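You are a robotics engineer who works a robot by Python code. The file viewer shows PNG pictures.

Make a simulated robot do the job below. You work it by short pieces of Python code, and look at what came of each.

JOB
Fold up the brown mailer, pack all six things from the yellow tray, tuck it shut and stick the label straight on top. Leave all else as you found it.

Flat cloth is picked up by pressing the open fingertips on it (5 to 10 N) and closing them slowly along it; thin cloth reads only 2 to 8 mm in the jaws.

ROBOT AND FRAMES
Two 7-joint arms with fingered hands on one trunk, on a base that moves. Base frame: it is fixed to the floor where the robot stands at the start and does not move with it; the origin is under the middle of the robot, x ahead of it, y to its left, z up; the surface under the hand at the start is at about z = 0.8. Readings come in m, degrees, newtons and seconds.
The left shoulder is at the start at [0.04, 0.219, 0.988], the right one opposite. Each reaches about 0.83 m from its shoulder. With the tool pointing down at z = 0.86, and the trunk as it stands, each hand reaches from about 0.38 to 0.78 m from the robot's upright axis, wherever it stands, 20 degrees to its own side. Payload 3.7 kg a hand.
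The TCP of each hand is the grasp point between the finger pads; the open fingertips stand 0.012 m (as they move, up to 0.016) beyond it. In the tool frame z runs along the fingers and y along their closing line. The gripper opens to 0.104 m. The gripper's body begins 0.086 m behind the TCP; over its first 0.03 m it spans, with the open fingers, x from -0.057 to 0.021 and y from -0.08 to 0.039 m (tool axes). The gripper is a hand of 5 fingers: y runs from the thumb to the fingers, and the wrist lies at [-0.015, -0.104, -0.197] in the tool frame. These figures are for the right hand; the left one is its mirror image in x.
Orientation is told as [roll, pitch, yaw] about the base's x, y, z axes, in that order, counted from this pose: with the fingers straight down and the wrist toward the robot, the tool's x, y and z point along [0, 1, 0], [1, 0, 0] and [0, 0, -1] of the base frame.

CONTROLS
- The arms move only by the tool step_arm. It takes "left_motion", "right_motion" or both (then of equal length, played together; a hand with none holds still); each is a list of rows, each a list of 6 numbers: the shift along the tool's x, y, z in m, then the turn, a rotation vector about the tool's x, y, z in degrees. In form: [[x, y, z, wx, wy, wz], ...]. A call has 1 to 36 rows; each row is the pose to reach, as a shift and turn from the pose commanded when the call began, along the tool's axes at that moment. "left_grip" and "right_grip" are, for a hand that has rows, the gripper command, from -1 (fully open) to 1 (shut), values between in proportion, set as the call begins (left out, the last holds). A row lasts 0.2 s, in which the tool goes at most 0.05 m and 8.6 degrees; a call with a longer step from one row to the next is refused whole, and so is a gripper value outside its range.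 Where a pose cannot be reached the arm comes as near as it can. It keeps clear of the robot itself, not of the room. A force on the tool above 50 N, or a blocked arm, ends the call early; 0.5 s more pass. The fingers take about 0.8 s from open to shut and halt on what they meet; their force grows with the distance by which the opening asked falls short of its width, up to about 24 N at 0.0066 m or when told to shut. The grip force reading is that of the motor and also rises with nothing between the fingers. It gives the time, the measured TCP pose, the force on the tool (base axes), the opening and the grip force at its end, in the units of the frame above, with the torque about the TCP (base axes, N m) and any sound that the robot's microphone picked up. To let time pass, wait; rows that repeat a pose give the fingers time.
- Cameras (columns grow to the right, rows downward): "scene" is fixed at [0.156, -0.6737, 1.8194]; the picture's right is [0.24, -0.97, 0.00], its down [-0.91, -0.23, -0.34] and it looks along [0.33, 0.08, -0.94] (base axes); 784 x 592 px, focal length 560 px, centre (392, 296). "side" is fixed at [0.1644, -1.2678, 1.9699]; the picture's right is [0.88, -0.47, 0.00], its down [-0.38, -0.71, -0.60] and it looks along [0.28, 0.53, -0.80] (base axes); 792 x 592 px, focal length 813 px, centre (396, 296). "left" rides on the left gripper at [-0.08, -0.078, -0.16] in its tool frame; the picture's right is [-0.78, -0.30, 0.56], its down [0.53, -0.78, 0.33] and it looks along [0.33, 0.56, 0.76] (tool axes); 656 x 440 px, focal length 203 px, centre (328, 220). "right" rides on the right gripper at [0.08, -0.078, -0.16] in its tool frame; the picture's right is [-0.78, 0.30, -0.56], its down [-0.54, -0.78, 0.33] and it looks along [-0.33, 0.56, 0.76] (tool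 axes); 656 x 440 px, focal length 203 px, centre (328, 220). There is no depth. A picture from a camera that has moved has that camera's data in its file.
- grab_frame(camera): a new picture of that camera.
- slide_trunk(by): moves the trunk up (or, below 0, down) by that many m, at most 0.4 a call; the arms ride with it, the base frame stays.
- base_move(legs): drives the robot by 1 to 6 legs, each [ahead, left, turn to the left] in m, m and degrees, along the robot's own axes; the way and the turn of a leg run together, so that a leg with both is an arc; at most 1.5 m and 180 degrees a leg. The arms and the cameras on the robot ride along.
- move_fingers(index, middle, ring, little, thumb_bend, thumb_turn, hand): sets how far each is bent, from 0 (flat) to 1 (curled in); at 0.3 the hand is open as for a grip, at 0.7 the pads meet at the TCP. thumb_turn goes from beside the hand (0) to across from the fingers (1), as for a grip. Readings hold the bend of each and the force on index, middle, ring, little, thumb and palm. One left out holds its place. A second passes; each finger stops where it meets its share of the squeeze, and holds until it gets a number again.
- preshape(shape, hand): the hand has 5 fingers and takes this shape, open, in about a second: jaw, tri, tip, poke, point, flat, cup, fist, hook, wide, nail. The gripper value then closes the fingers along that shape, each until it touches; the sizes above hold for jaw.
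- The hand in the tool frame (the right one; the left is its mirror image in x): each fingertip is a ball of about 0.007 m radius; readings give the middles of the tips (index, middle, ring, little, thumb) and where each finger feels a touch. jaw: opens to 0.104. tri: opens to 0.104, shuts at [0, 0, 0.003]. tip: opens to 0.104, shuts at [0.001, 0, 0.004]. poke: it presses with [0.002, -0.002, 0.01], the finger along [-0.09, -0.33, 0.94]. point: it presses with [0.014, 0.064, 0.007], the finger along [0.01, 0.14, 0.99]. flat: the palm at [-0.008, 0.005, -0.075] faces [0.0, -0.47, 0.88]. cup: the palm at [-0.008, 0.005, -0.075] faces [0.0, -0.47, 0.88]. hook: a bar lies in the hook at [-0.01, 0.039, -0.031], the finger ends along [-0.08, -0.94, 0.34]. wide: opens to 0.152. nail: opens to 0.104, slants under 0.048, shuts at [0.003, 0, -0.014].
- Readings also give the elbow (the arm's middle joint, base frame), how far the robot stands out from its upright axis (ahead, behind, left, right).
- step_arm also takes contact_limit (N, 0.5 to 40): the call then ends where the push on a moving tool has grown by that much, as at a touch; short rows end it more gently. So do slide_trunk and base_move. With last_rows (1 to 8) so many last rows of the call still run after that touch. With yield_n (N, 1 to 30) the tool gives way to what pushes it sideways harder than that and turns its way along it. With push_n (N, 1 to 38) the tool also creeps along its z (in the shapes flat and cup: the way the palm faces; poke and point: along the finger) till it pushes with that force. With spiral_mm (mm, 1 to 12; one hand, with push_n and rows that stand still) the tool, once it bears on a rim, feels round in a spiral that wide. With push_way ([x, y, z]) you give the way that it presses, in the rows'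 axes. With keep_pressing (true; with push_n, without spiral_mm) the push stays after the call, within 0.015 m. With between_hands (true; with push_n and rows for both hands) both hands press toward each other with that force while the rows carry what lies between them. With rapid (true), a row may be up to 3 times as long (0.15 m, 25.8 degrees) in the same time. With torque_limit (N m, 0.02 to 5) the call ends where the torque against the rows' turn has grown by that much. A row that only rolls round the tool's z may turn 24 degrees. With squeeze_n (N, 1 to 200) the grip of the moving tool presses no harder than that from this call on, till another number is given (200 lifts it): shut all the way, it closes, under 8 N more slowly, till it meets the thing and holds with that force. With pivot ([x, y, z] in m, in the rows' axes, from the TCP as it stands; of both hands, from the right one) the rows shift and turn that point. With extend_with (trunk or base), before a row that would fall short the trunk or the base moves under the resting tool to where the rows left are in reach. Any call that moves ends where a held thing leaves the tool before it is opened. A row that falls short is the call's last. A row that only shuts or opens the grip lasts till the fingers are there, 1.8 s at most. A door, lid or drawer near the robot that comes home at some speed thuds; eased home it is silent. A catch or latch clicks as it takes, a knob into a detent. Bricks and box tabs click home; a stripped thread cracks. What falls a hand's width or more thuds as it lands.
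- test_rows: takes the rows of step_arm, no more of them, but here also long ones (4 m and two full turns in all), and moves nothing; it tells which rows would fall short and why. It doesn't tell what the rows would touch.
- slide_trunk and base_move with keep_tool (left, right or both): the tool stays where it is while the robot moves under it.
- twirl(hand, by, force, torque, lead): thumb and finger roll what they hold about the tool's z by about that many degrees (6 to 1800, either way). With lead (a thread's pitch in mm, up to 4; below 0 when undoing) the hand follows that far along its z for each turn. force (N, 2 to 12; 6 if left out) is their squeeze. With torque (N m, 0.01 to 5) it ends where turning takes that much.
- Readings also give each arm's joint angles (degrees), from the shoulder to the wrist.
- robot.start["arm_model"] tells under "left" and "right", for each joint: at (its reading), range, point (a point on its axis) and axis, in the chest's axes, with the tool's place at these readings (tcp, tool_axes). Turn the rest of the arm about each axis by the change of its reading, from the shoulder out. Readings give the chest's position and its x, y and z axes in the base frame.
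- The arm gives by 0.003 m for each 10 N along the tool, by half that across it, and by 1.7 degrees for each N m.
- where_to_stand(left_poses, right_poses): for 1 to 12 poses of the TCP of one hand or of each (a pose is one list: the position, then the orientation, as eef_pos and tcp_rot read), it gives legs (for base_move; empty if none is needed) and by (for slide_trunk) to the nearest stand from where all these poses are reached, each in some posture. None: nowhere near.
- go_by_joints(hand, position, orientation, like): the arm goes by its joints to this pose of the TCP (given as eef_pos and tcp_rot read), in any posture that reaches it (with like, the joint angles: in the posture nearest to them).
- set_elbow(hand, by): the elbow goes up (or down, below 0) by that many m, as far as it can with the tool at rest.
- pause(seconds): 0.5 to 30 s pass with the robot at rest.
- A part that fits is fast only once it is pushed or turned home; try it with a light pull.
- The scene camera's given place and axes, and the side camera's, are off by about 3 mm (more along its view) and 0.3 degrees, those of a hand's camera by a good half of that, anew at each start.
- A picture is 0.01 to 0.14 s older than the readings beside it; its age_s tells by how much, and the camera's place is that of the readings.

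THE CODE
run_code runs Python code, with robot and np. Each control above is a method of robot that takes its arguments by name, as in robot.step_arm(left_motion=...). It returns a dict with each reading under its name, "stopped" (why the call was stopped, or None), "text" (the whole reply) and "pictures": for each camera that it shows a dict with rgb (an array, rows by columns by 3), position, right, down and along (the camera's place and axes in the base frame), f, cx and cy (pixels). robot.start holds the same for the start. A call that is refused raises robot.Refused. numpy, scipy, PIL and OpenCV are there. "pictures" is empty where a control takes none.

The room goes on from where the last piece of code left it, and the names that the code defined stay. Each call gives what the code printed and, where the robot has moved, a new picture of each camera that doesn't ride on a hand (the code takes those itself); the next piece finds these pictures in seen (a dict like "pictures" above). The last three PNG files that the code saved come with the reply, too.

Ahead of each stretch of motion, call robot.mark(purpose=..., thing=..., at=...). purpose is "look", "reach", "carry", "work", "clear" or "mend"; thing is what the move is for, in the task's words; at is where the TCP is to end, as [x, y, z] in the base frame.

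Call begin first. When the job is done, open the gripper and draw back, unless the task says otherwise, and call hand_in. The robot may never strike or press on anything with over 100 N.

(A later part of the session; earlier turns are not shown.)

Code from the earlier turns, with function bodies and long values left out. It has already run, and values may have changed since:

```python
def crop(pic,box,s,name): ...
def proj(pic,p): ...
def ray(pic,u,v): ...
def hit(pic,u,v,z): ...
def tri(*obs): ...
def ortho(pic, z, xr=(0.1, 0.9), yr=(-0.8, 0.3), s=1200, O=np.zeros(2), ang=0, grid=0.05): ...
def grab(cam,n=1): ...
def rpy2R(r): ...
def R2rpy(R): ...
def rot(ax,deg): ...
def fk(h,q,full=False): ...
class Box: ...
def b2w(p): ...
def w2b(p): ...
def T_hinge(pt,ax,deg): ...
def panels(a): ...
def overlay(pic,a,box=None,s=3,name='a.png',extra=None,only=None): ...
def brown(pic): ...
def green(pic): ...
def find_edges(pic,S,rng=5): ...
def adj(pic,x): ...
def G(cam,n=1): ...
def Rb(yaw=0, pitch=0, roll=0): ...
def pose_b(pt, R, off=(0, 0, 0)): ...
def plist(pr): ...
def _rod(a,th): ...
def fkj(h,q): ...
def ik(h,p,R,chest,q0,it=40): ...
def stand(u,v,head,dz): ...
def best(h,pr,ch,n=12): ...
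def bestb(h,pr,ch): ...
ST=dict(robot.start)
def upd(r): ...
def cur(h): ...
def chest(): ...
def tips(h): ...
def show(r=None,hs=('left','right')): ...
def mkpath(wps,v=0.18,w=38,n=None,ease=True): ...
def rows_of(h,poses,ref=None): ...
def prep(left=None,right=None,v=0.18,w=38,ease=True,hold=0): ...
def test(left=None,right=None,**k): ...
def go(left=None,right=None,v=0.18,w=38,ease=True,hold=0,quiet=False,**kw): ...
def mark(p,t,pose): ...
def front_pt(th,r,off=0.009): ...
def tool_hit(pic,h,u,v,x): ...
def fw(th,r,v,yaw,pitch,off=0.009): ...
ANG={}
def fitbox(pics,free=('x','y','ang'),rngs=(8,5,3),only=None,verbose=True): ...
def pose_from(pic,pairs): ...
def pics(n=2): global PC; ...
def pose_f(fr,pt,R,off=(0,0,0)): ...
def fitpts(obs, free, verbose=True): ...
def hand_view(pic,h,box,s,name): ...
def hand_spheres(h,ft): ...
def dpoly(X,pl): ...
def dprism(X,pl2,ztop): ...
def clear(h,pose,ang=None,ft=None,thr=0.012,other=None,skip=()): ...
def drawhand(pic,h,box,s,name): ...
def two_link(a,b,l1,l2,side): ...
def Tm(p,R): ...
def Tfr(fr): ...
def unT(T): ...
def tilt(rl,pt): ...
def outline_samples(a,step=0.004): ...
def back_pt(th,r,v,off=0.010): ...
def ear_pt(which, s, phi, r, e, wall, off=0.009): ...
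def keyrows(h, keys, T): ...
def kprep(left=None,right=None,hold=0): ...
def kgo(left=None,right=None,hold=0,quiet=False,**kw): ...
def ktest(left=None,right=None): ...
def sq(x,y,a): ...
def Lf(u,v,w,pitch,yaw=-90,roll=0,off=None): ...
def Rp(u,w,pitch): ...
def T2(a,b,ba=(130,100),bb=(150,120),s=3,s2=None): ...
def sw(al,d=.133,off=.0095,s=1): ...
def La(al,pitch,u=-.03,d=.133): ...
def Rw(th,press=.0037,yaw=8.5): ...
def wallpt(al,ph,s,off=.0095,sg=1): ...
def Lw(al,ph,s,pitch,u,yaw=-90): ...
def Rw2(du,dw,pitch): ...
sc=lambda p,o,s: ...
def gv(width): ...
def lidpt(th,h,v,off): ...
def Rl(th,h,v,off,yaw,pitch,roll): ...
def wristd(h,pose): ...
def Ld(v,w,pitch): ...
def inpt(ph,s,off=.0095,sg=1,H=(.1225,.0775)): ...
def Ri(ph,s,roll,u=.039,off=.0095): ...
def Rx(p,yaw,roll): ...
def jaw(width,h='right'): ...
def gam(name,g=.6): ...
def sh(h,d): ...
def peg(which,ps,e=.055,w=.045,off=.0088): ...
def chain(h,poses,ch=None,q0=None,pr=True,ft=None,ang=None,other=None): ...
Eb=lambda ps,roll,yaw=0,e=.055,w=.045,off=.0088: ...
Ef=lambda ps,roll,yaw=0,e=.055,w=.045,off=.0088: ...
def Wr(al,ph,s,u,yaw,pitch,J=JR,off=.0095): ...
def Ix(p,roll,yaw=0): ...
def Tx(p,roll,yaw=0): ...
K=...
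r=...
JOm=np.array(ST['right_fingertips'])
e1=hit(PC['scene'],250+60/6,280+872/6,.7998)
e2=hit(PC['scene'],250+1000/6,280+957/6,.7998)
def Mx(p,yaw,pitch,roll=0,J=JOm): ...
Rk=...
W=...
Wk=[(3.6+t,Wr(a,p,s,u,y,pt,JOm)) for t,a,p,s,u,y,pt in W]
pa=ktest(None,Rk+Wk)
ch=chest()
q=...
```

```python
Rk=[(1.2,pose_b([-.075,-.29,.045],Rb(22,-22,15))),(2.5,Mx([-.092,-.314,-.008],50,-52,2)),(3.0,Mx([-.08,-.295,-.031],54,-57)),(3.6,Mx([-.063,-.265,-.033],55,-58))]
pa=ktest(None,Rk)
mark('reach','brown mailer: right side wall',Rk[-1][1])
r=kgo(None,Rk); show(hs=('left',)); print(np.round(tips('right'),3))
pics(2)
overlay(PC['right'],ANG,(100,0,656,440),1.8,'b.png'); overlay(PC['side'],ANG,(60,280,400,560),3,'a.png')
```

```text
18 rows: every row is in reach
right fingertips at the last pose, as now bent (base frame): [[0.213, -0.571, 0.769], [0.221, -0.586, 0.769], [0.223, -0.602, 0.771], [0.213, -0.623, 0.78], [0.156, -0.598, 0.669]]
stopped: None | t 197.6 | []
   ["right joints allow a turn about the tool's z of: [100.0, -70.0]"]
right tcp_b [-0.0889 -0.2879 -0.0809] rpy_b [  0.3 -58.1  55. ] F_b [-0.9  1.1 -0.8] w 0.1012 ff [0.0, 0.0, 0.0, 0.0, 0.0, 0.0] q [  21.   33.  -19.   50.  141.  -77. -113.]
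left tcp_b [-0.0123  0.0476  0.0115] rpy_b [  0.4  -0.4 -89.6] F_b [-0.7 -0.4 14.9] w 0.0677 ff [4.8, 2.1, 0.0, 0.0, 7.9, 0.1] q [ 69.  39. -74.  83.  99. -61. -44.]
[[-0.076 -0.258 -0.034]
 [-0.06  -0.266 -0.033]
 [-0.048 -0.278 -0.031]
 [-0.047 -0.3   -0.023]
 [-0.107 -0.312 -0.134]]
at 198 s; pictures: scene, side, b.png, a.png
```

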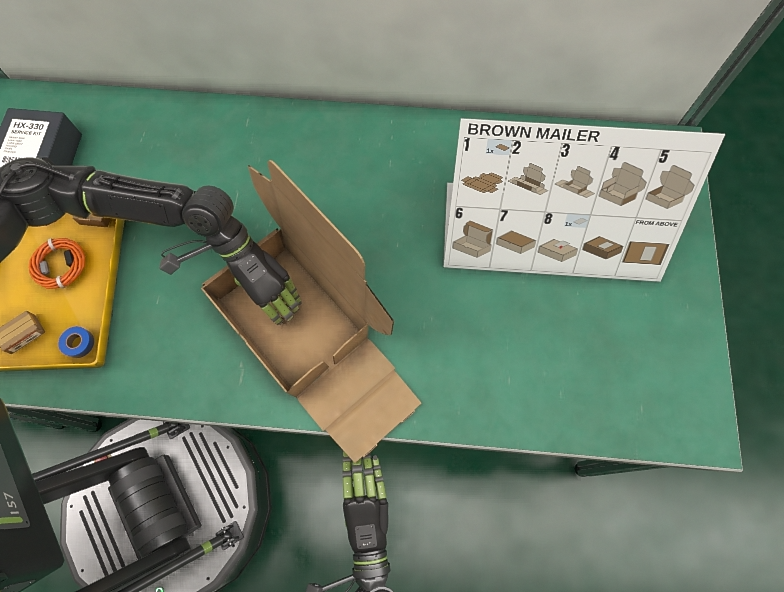

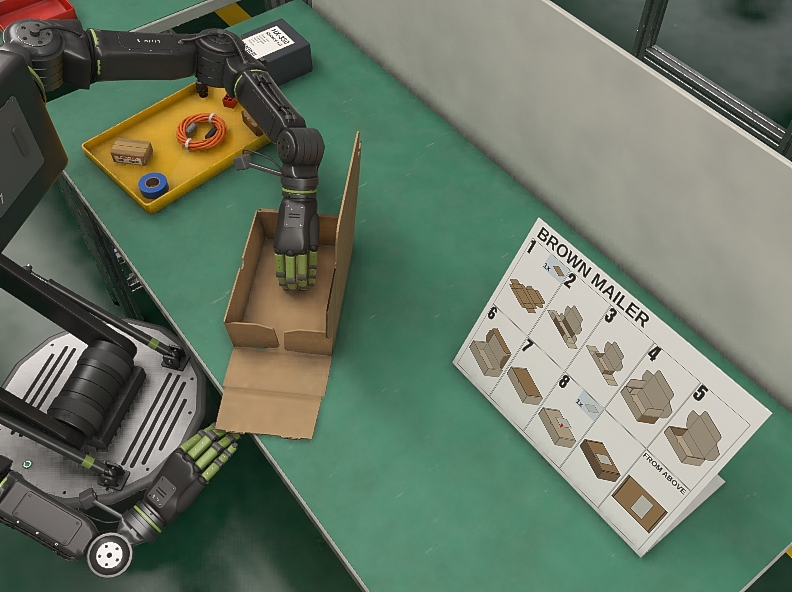

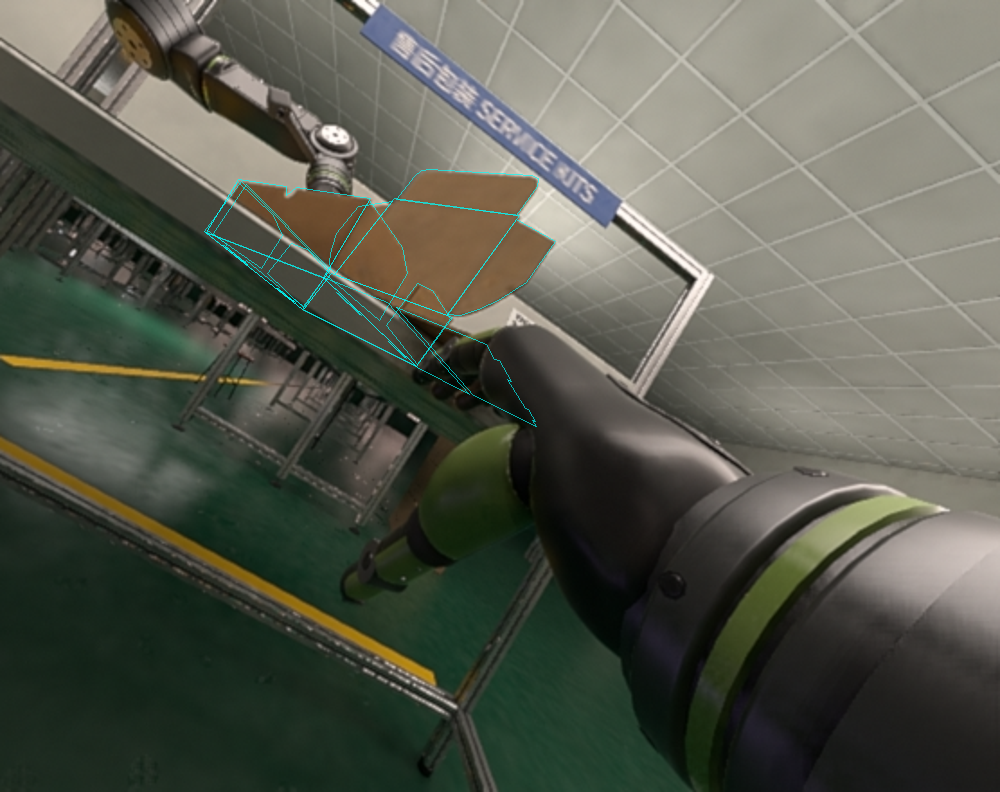

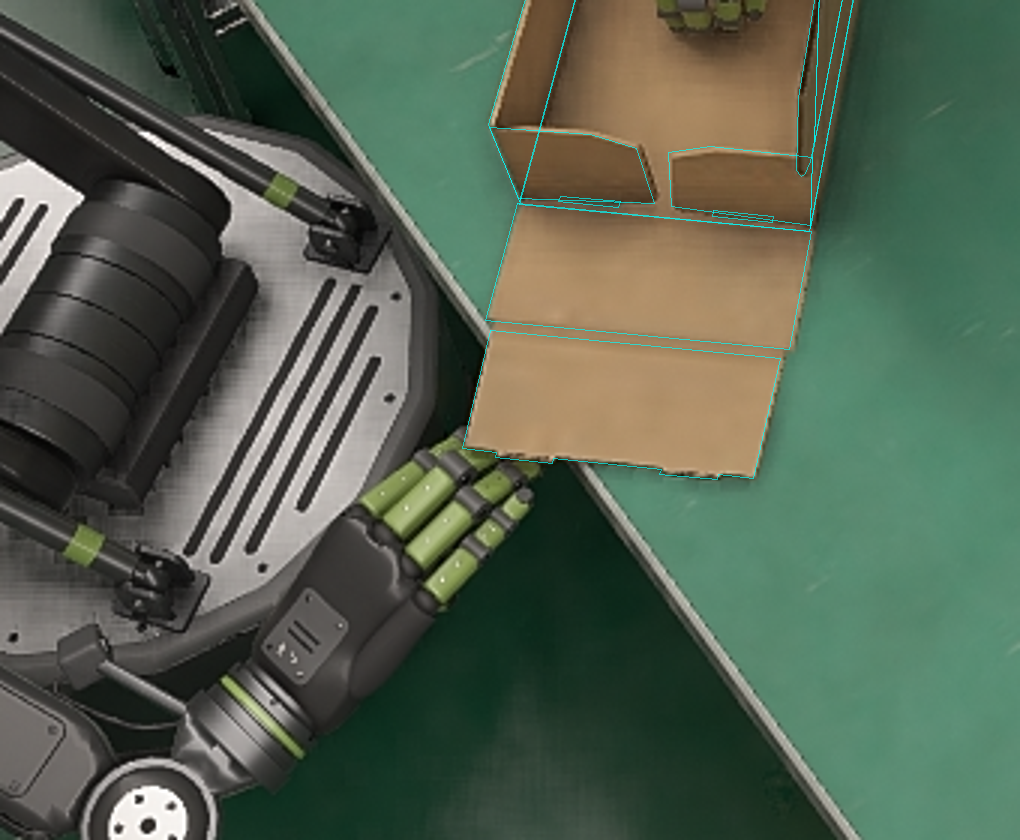

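```python
W=[(0.9,1,4,.053,-.063,56,-58),(1.7,16,14,.045,-.057,61,-56),(2.5,36,14,.04,-.044,68,-52),(3.3,60,14,.04,-.03,77,-47),(4.3,84,16,.04,-.017,86,-43)]
Wk=[(t,Wr(a,p,s,u,y,pt,JOm)) for t,a,p,s,u,y,pt in W]
pa=ktest(None,Wk)
mark('work','brown mailer: right side wall',Wk[-1][1])
r=kgo(None,Wk); show(hs=('left',)); print(np.round(tips('right'),3),ST['right_elbow'])
pics(2); ANG.update(oR=82,iR=18)
overlay(PC['left'],ANG,(130,0,430,260),3.4,'c.png'); overlay(PC['side'],ANG,(160,250,400,470),4,'b.png'); overlay(PC['scene'],ANG,(240,280,440,480),4.5,'a.png')
```

```text
21 rows: every row is in reach
right fingertips at the last pose, as now bent (base frame): [[0.313, -0.496, 0.925], [0.328, -0.505, 0.925], [0.338, -0.517, 0.928], [0.341, -0.538, 0.94], [0.263, -0.567, 0.845]]
stopped: None | t 202.3 | []
   ["right joints allow a turn about the tool's z of: [250.0, -40.0]"]
right tcp_b [-0.0339 -0.1836  0.0841] rpy_b [ -0.3 -42.8  86.1] F_b [-0.6 -0.7  0.1] w 0.1024 ff [0.2, 0.7, 0.0, 0.0, 0.0, 0.0] q [ 54.  29. -37.  56. 125. -87. -84.]
left tcp_b [-0.0122  0.0475  0.0115] rpy_b [  0.4  -0.4 -89.7] F_b [-1.4  0.4 14.2] w 0.0677 ff [5.7, 2.4, 0.0, 0.0, 6.6, 0.0] q [ 69.  39. -74.  84.  98. -62. -44.]
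[[-0.037 -0.138  0.121]
 [-0.02  -0.139  0.122]
 [-0.003 -0.142  0.124]
 [ 0.009 -0.158  0.137]
 [-0.038 -0.226  0.041]] [-0.0637, -0.5282, 0.9452]
at 202 s; pictures: scene, side, c.png, b.png, a.png
```

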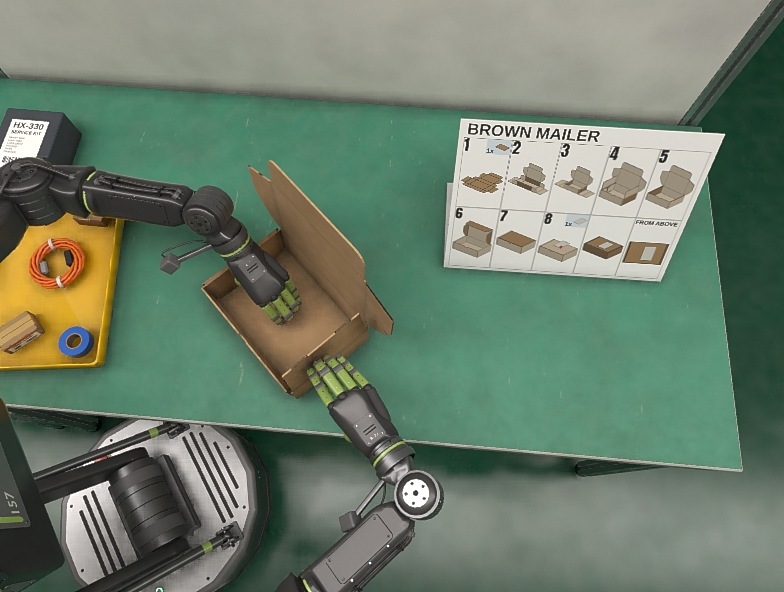

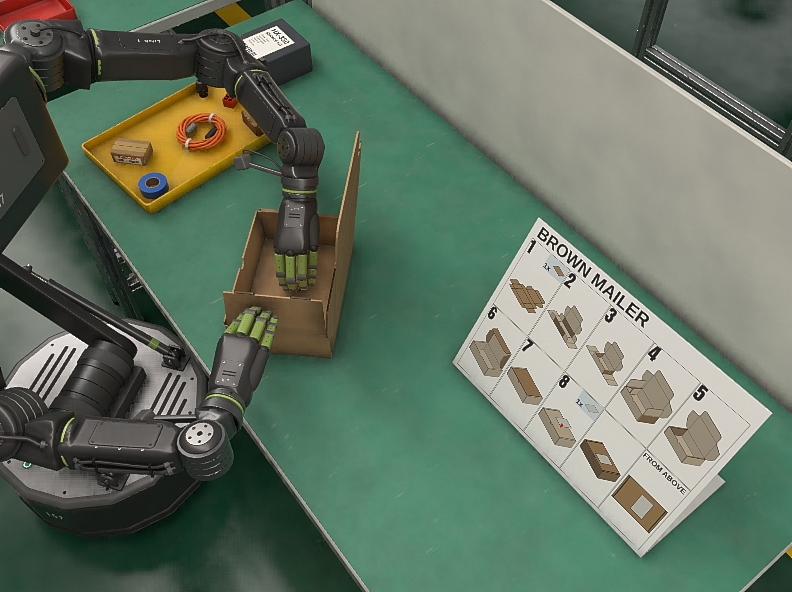

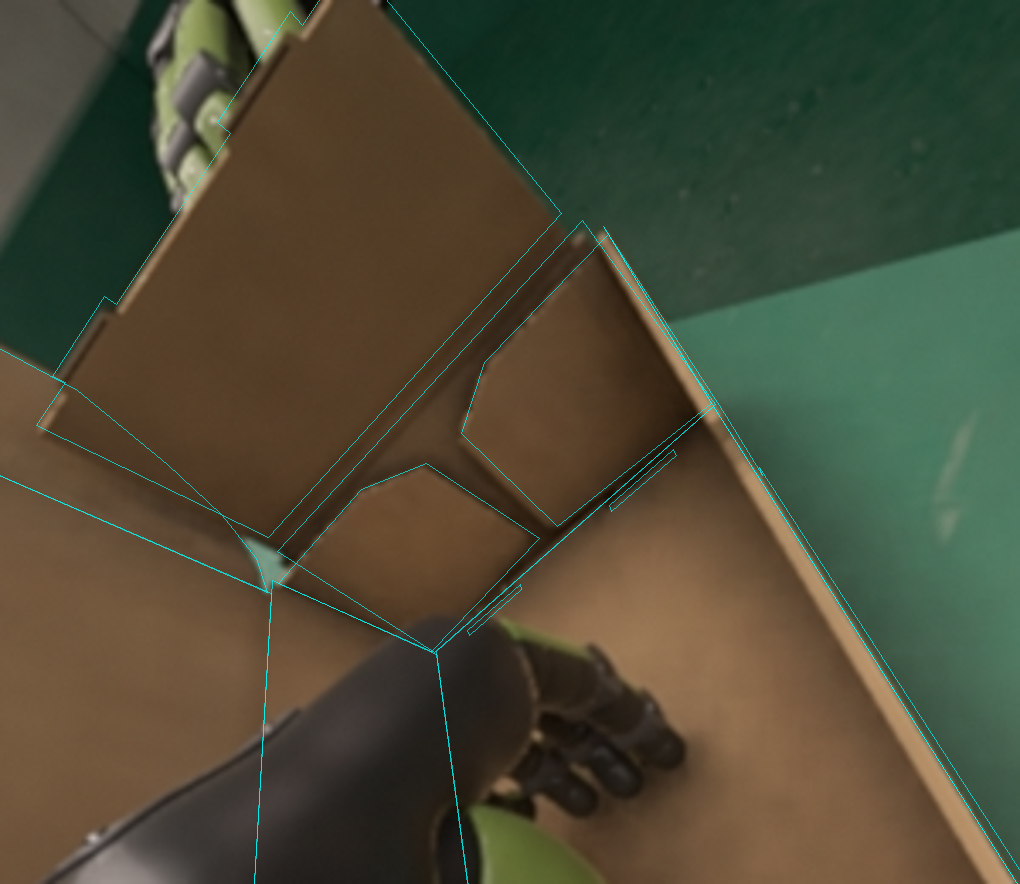

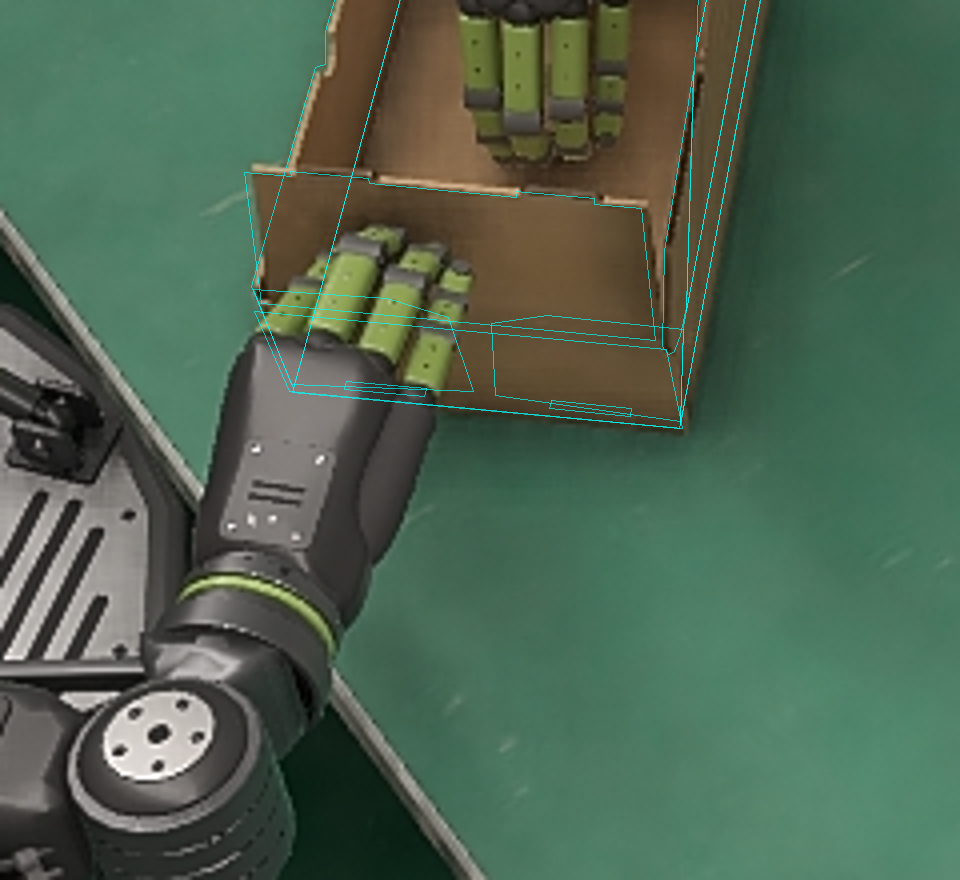

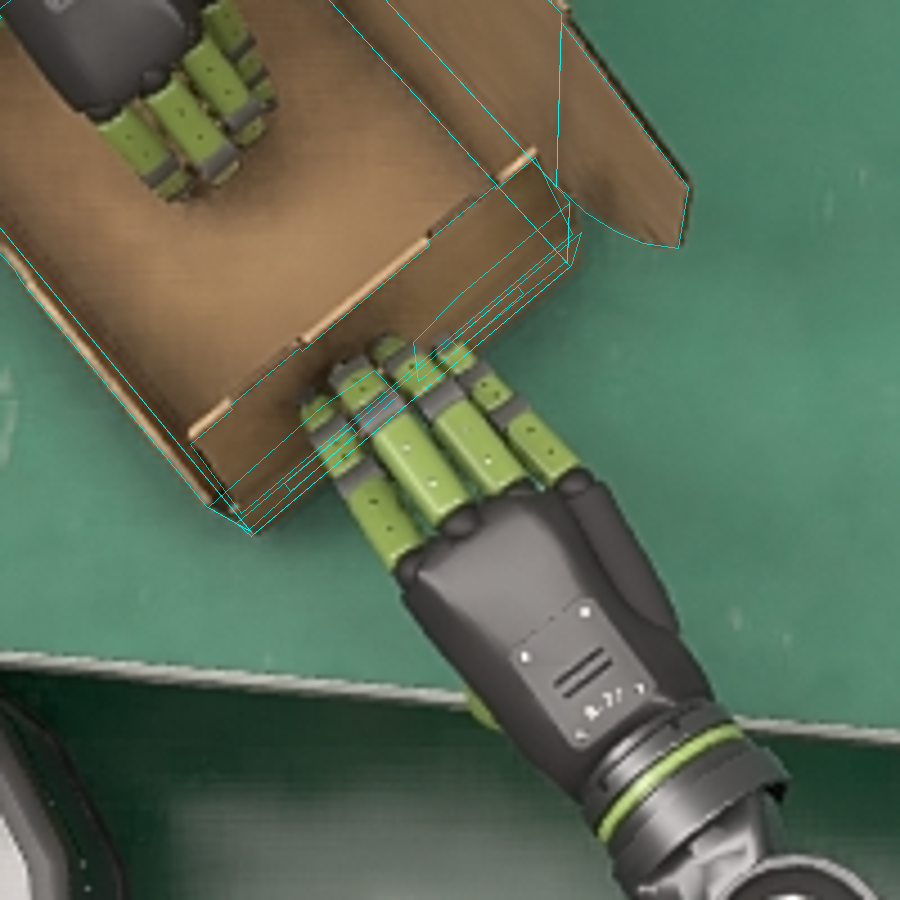

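```python
J6=jaw(.06); J6[:,2]=[.0042,.0035,0,-.012,.003]
def tip2(ph,s,off=.0085):
    b=np.radians(min(ph,90)); c=np.radians(ph)
    p=np.array([.1268,.0745])+.005*np.array([-np.sin(b),np.cos(b)])+s*np.array([-np.sin(c),np.cos(c)])+off*np.array([np.cos(c),np.sin(c)])
    return -p[0],p[1]
def Wq(ph,s,pitch,u=-.006,yaw=92,J=J6): v,w=tip2(ph,s); return pose_b([u,v,w],Rb(yaw,pitch,0),J[1])
W=[(0.5,16,.042,-42,-.016,87),(1.2,42,.046,-38,-.012,90),(1.9,68,.05,-32,-.008,92),(2.6,95,.053,-25,-.005,93),(3.3,120,.054,-14,-.004,94),(4.0,142,.054,-6,-.004,95),(4.6,157,.054,-2,-.004,95)]
Wk=[(t,Wq(p,s,pt,u,y)) for t,p,s,pt,u,y in W]
pa=ktest(None,Wk)
for i,p in enumerate(pa['right']):
    t=(i+1)*.2; a={**ANG,'oR':90,'iR':np.interp(t,[w[0] for w in W],[w[1] for w in W])}
    print(round(t,1),round(a['iR']),np.round(w2b(p[0]+p[1]@J6[1]),3),np.round(w2b(p[0]+p[1]@J6[4]),3),clear('right',p,a,ft=J6,other=(cur('left'),None),thr=.007,skip=('efR','ebR')))
```

```text
23 rows: every row is in reach
right fingertips at the last pose, as now bent (base frame): [[0.362, -0.449, 0.833], [0.377, -0.457, 0.832], [0.391, -0.465, 0.836], [0.403, -0.474, 0.855], [0.308, -0.555, 0.83]]
0.2 16 [-0.02  -0.145  0.112] [-0.034 -0.2    0.062] 
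0.4 16 [-0.017 -0.128  0.121] [-0.031 -0.183  0.07 ] iR:{'indextip': 1, 'middletip': 3, 'ringtip': 6}
0.6 20 [-0.015 -0.118  0.122] [-0.029 -0.174  0.072] iR:{'indextip': -6, 'middletip': -4, 'ringtip': -1}
0.8 27 [-0.014 -0.111  0.121] [-0.027 -0.168  0.072] iR:{'indextip': -6, 'middletip': -5, 'ringtip': -2}
1.0 35 [-0.013 -0.105  0.12 ] [-0.025 -0.163  0.072] iR:{'indextip': -6, 'middletip': -5, 'ringtip': -2}
1.2 42 [-0.012 -0.099  0.118] [-0.023 -0.158  0.072] iR:{'indextip': -6, 'middletip': -5, 'ringtip': -2}
1.4 49 [-0.011 -0.093  0.115] [-0.021 -0.153  0.071] iR:{'indextip': -6, 'middletip': -5, 'ringtip': -2}
1.6 57 [-0.01  -0.087  0.111] [-0.019 -0.149  0.069] iR:{'indextip': -6, 'middletip': -6, 'ringtip': -3}
1.8 64 [-0.009 -0.081  0.106] [-0.018 -0.145  0.065] iR:{'indextip': -7, 'middletip': -6, 'ringtip': -3}
2.0 72 [-0.007 -0.077  0.1  ] [-0.016 -0.142  0.062] oR:{'thumbtip': 5} iR:{'indextip': -7, 'middletip': -6, 'ringtip': -3}
2.2 80 [-0.006 -0.073  0.093] [-0.014 -0.139  0.057] oR:{'thumbtip': 2} iR:{'indextip': -7, 'middletip': -7, 'ringtip': -3}
2.4 87 [-0.005 -0.07   0.086] [-0.013 -0.137  0.052] oR:{'thumbtip': 0, 'thumb': 7} iR:{'indextip': -8, 'middletip': -7, 'ringtip': -4}
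2.6 95 [-0.005 -0.068  0.078] [-0.012 -0.137  0.047] oR:{'thumbtip': 0, 'thumb': 6} iR:{'indextip': -7, 'middletip': -7, 'ringtip': -3}
2.8 102 [-0.005 -0.068  0.071] [-0.012 -0.138  0.044] oR:{'thumbtip': 1, 'thumb': 7} iR:{'indextip': -7, 'middletip': -6, 'ringtip': -3}
3.0 109 [-0.005 -0.069  0.064] [-0.011 -0.141  0.041] oR:{'thumbtip': 3} iR:{'indextip': -7, 'middletip': -6, 'ringtip': -2}
3.2 116 [-0.004 -0.07   0.058] [-0.01  -0.143  0.038] oR:{'thumbtip': 6} iR:{'indextip': -6, 'middletip': -5, 'ringtip': -1}
3.4 123 [-0.004 -0.072  0.052] [-0.01  -0.146  0.036] iR:{'indextip': -5, 'middletip': -4, 'ringtip': 0}
3.6 129 [-0.004 -0.075  0.046] [-0.009 -0.149  0.034] iR:{'indextip': -5, 'middletip': -4, 'ringtip': 0}
3.8 136 [-0.004 -0.078  0.041] [-0.009 -0.153  0.032] iR:{'indextip': -5, 'middletip': -4, 'ringtip': 0}
4.0 142 [-0.004 -0.082  0.037] [-0.008 -0.157  0.03 ] iR:{'indextip': -4, 'middletip': -3, 'ringtip': 1}
4.2 147 [-0.004 -0.086  0.033] [-0.008 -0.162  0.028] iR:{'indextip': -5, 'middletip': -3, 'ringtip': 0}
4.4 152 [-0.004 -0.091  0.03 ] [-0.008 -0.166  0.027] iR:{'indextip': -6, 'middletip': -4, 'ringtip': 0}
4.6 157 [-0.004 -0.093  0.028] [-0.008 -0.169  0.026] iR:{'indextip': -3, 'middletip': -1, 'ringtip': 2}
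at 202 s; pictures: scene, side
```

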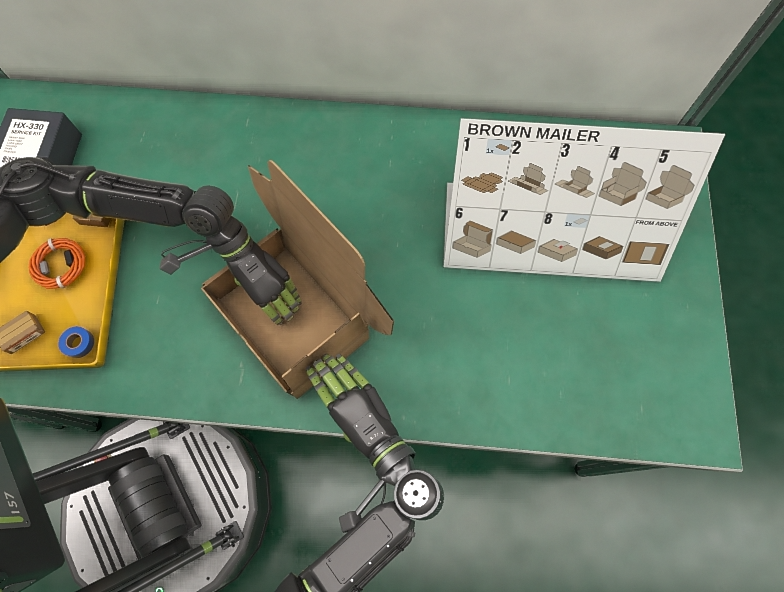

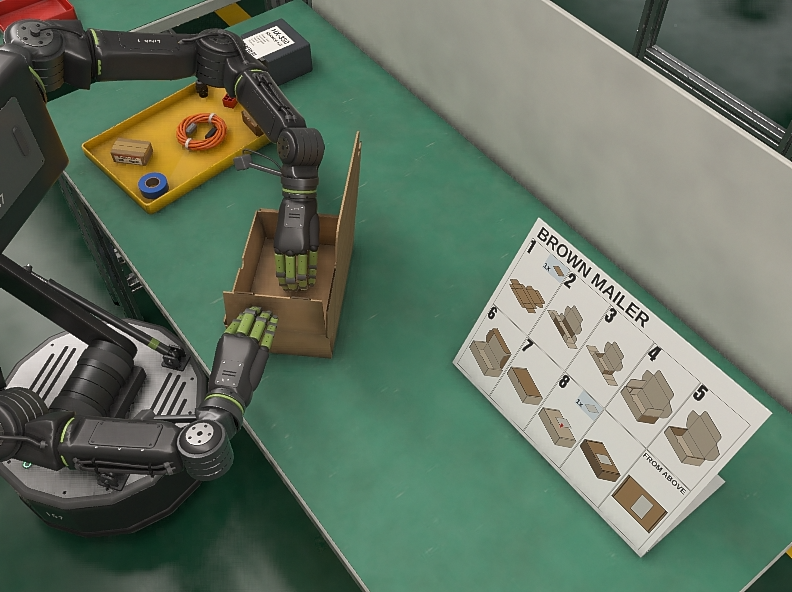

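```python
mark('work','brown mailer: right inner wall',Wk[-1][1])
r=kgo(None,Wk[:4],right_grip=gv(.06)); show(hs=('left',)); print(np.round(tips('right'),3))
pics(2); ANG.update(oR=90,iR=95)
overlay(PC['left'],ANG,(130,0,430,260),3.4,'c.png'); overlay(PC['side'],ANG,(180,230,400,430),4.5,'b.png'); overlay(PC['scene'],ANG,(240,270,420,450),5,'a.png')
```

```text
stopped: None | t 205.3 | []
   ["right joints allow a turn about the tool's z of: [230.0, -30.0]"]
right tcp_b [-0.0115 -0.1042  0.0669] rpy_b [  0.2 -25.3  92.6] F_b [-0.1  0.   2.6] w 0.0621 ff [0.2, 1.5, 0.1, 0.0, 0.8, 0.0] q [ 64.  18. -48.  52. 111. -86. -78.]
left tcp_b [-0.0121  0.0478  0.0115] rpy_b [  0.4  -0.4 -89.7] F_b [-0.3  0.3 15. ] w 0.0678 ff [4.8, 2.4, 0.1, 0.0, 7.8, 0.0] q [ 69.  39. -74.  84.  98. -62. -44.]
[[-0.018 -0.069  0.08 ]
 [-0.002 -0.067  0.08 ]
 [ 0.014 -0.069  0.083]
 [ 0.028 -0.071  0.094]
 [-0.01  -0.138  0.048]]
at 205 s; pictures: scene, side, c.png, b.png, a.png
```

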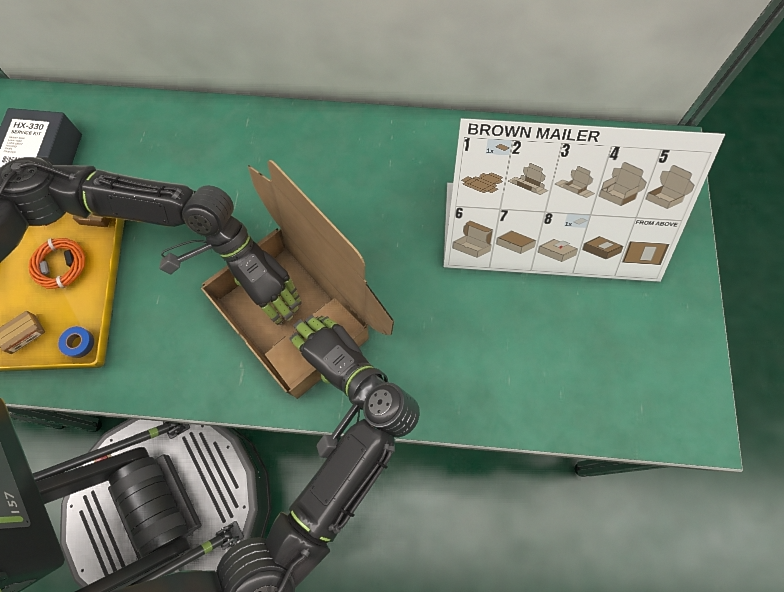

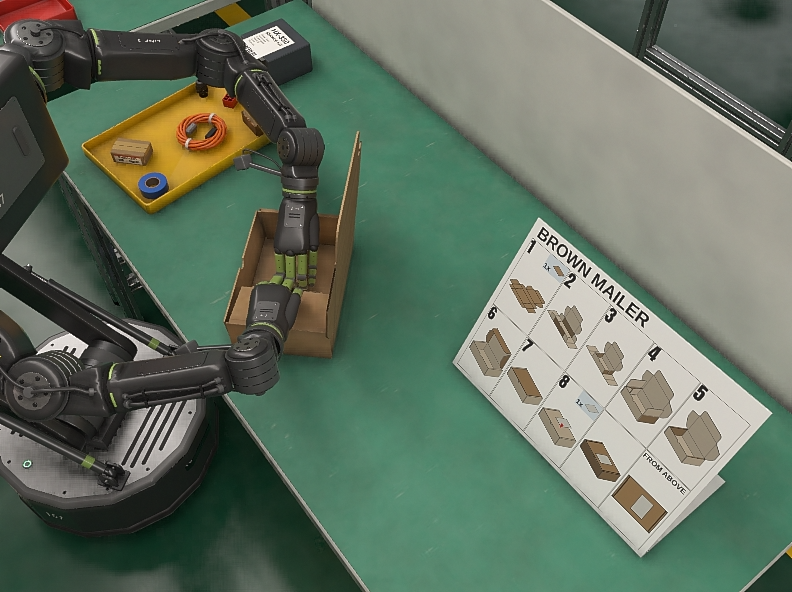

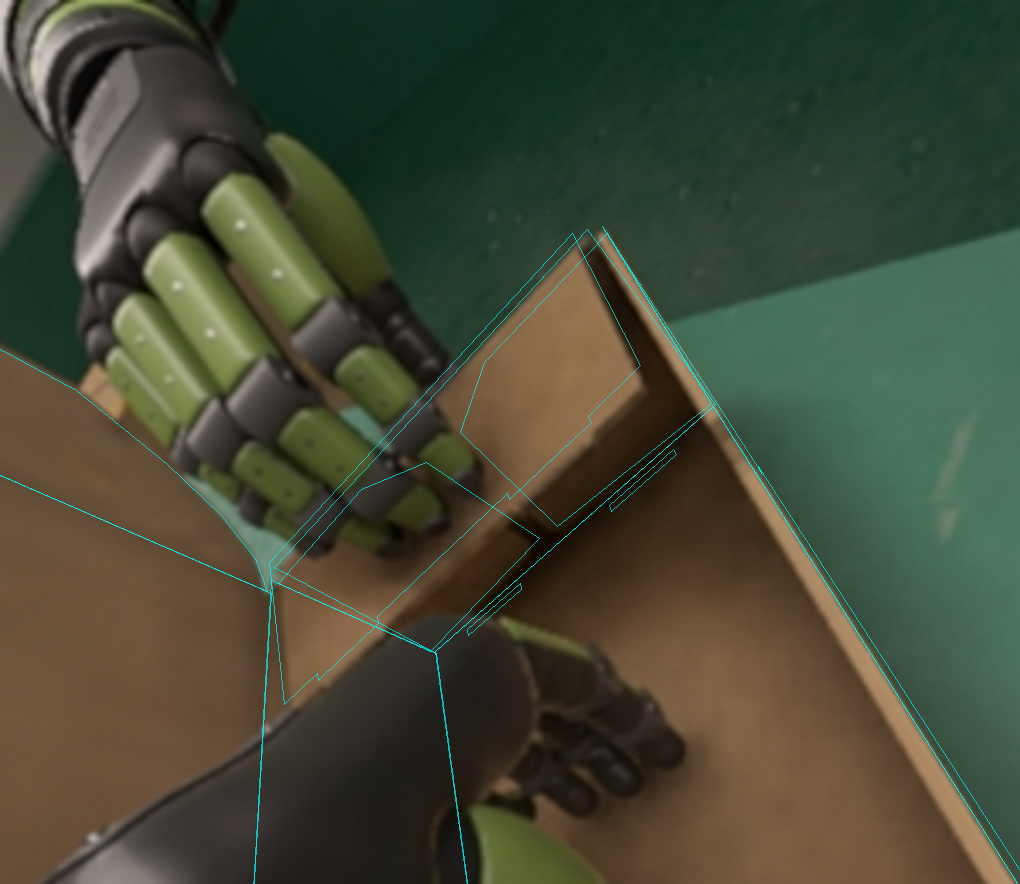

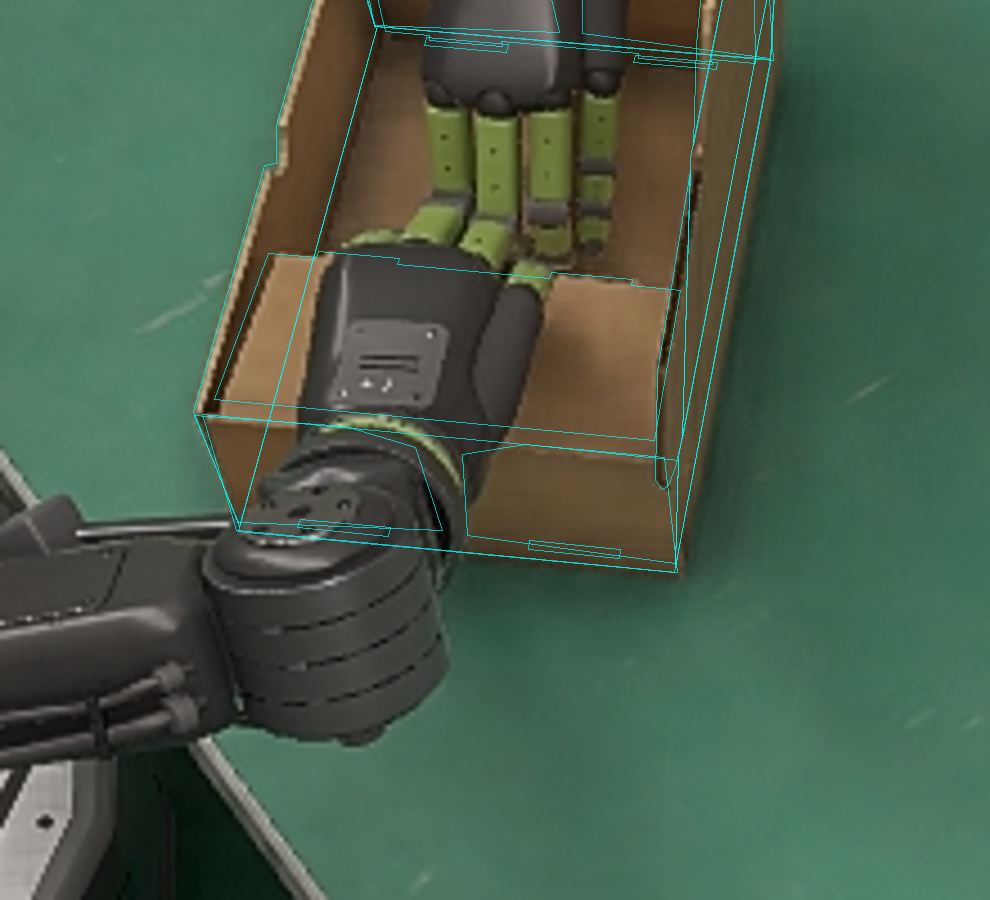

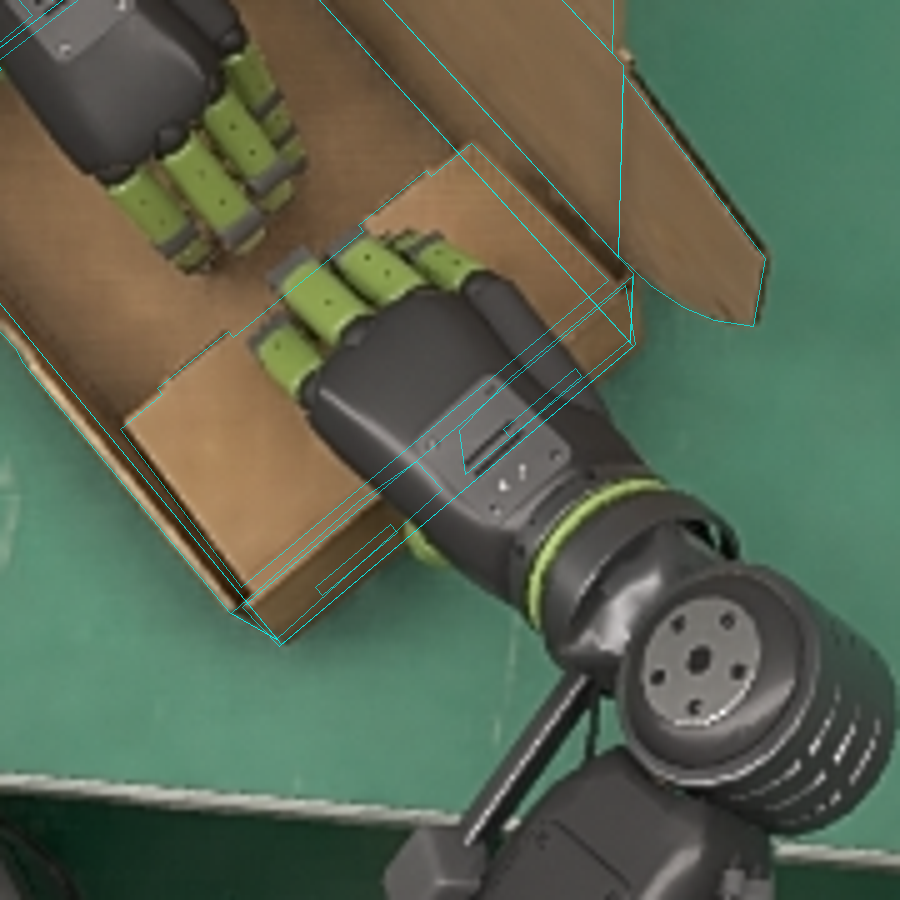

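```python
r=kgo(None,[(t-2.6,p) for t,p in Wk[4:]]); print(np.round(tips('right'),3))
if not r['stopped'] and np.linalg.norm(ST['right_ft_force'])<8:
    r=kgo(None,[(0.6,pose_b([-.008,-.1245,.029],Rb(96,-2,0))),(1.4,pose_b([-.008,-.1235,.034],Rb(96,-2,0)))],right_grip=1.0,hold=1); show(hs=('left',)); print(np.round(tips('right'),4))
pics(2); ANG.update(oR=90,iR=180)
overlay(PC['left'],None,(170,30,400,230),4.5,'c.png'); overlay(PC['scene'],ANG,(240,270,420,450),5,'a.png')
```

```text
stopped: None | t 208.0 | []
   ["right joints allow a turn about the tool's z of: [230.0, -30.0]"]
right tcp_b [-0.0122 -0.1283  0.0309] rpy_b [ 0.1 -1.9 94.9] F_b [0.7 1.2 2.7] w 0.0615 ff [2.2, 0.3, 0.0, 0.0, 0.1, 0.0] q [ 69.  18. -60.  56.  98. -85. -73.]
[[-0.022 -0.091  0.028]
 [-0.005 -0.089  0.028]
 [ 0.012 -0.089  0.032]
 [ 0.025 -0.086  0.044]
 [-0.008 -0.166  0.027]]
stopped: None | t 210.2 | []
   ["right joints allow a turn about the tool's z of: [220.0, -30.0]"]
right tcp_b [-0.0095 -0.1246  0.0344] rpy_b [ 0.  -1.9 96. ] F_b [0.2 1.7 0.4] w 0.0442 ff [0.2, 0.8, 0.8, 0.0, 0.0, 0.0] q [ 70.  17. -60.  54.  98. -86. -74.]
left tcp_b [-0.0122  0.048   0.0115] rpy_b [  0.4  -0.4 -89.7] F_b [-1.2 -0.1 14.8] w 0.0677 ff [4.2, 2.8, 0.0, 0.0, 8.1, 0.0] q [ 69.  39. -74.  84.  98. -61. -44.]
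[[-0.0194 -0.0845  0.0324]
 [-0.0026 -0.0854  0.0317]
 [ 0.0134 -0.0873  0.0349]
 [ 0.0301 -0.0961  0.0473]
 [-0.0078 -0.1426  0.0309]]
at 210 s; pictures: scene, side, c.png, a.png
```

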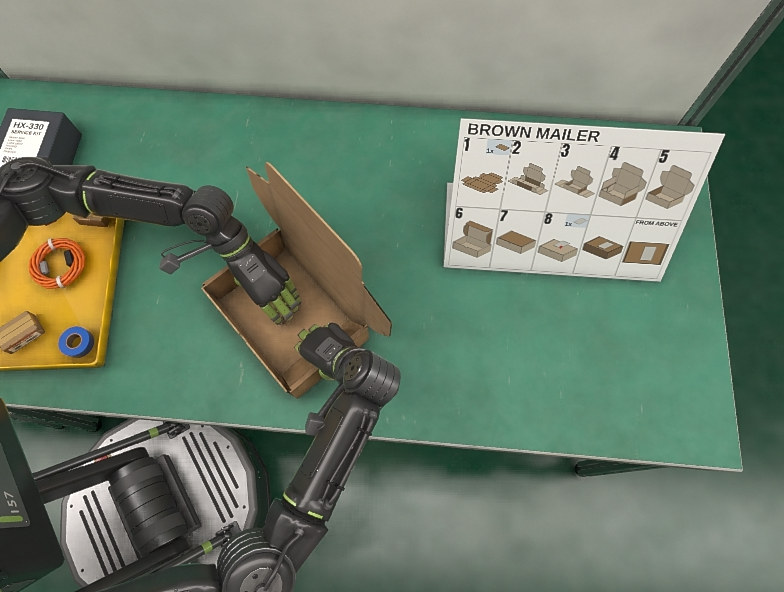

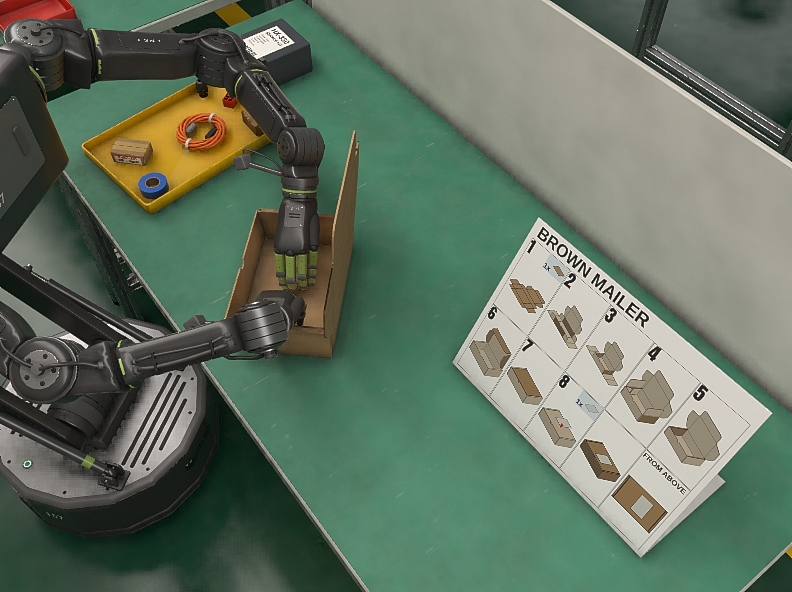

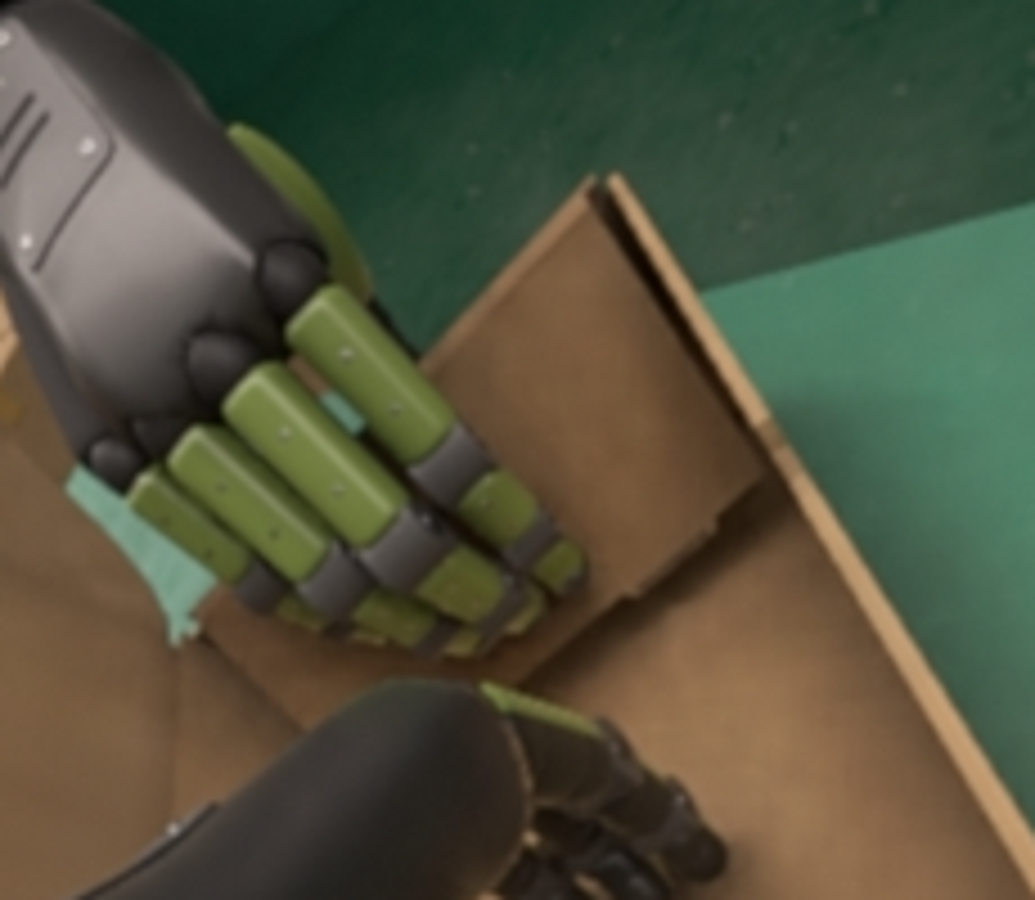

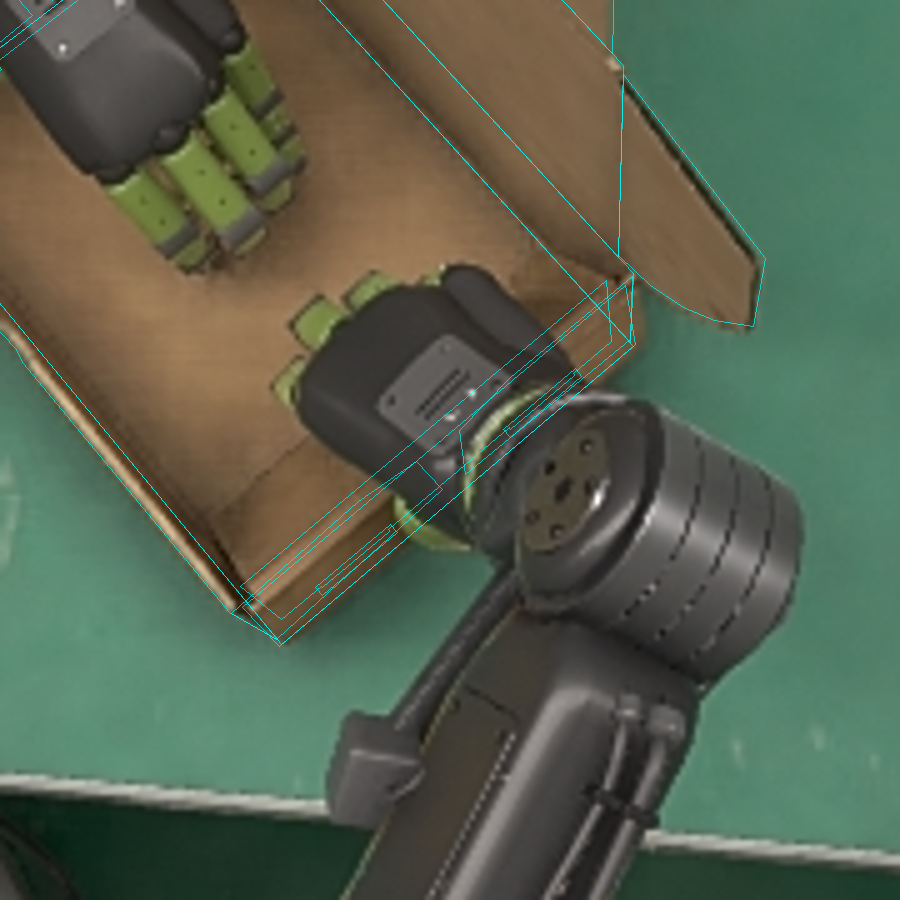

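```python
print(ST['right_bend'],ST['right_gripper_force'],ST['right_touch'])
r=kgo(None,[(0.6,sh('right',[0,.002,-.002]))],hold=4); print(np.round(tips('right'),4),ST['right_bend'],ST['right_gripper_force'])
pics(2)
overlay(PC['left'],None,(170,30,400,230),4.5,'c.png')
```

```text
[0.44, 0.46, 0.5, 0.59, 0.62, 1.0] 0.1 [None, [-0.0096, 0.0331, 0.0076], [-0.0264, 0.0296, 0.0048], None, None]
stopped: None | t 212.4 | [('left_mean force', [0.31, 1.23, 14.93]), ('right_mean force', [-3.26, -4.81, 1.48])]
   ["right joints allow a turn about the tool's z of: [220.0, -30.0]"]
right tcp_b [-0.0078 -0.1283  0.031 ] rpy_b [ 0.  -1.5 95.9] F_b [ 0.4 -9.7  1.2] w 0.0321 ff [2.4, 0.2, 0.0, 0.1, 11.8, 0.0] q [ 70.  17. -60.  54.  98. -86. -74.]
[[-0.0165 -0.0982  0.0282]
 [-0.0008 -0.0972  0.0288]
 [ 0.0155 -0.097   0.0322]
 [ 0.0305 -0.0881  0.0438]
 [-0.0074 -0.1376  0.0288]] [0.51, 0.53, 0.54, 0.5, 0.67, 1.0] 17.1
at 213 s; pictures: scene, side, c.png
```

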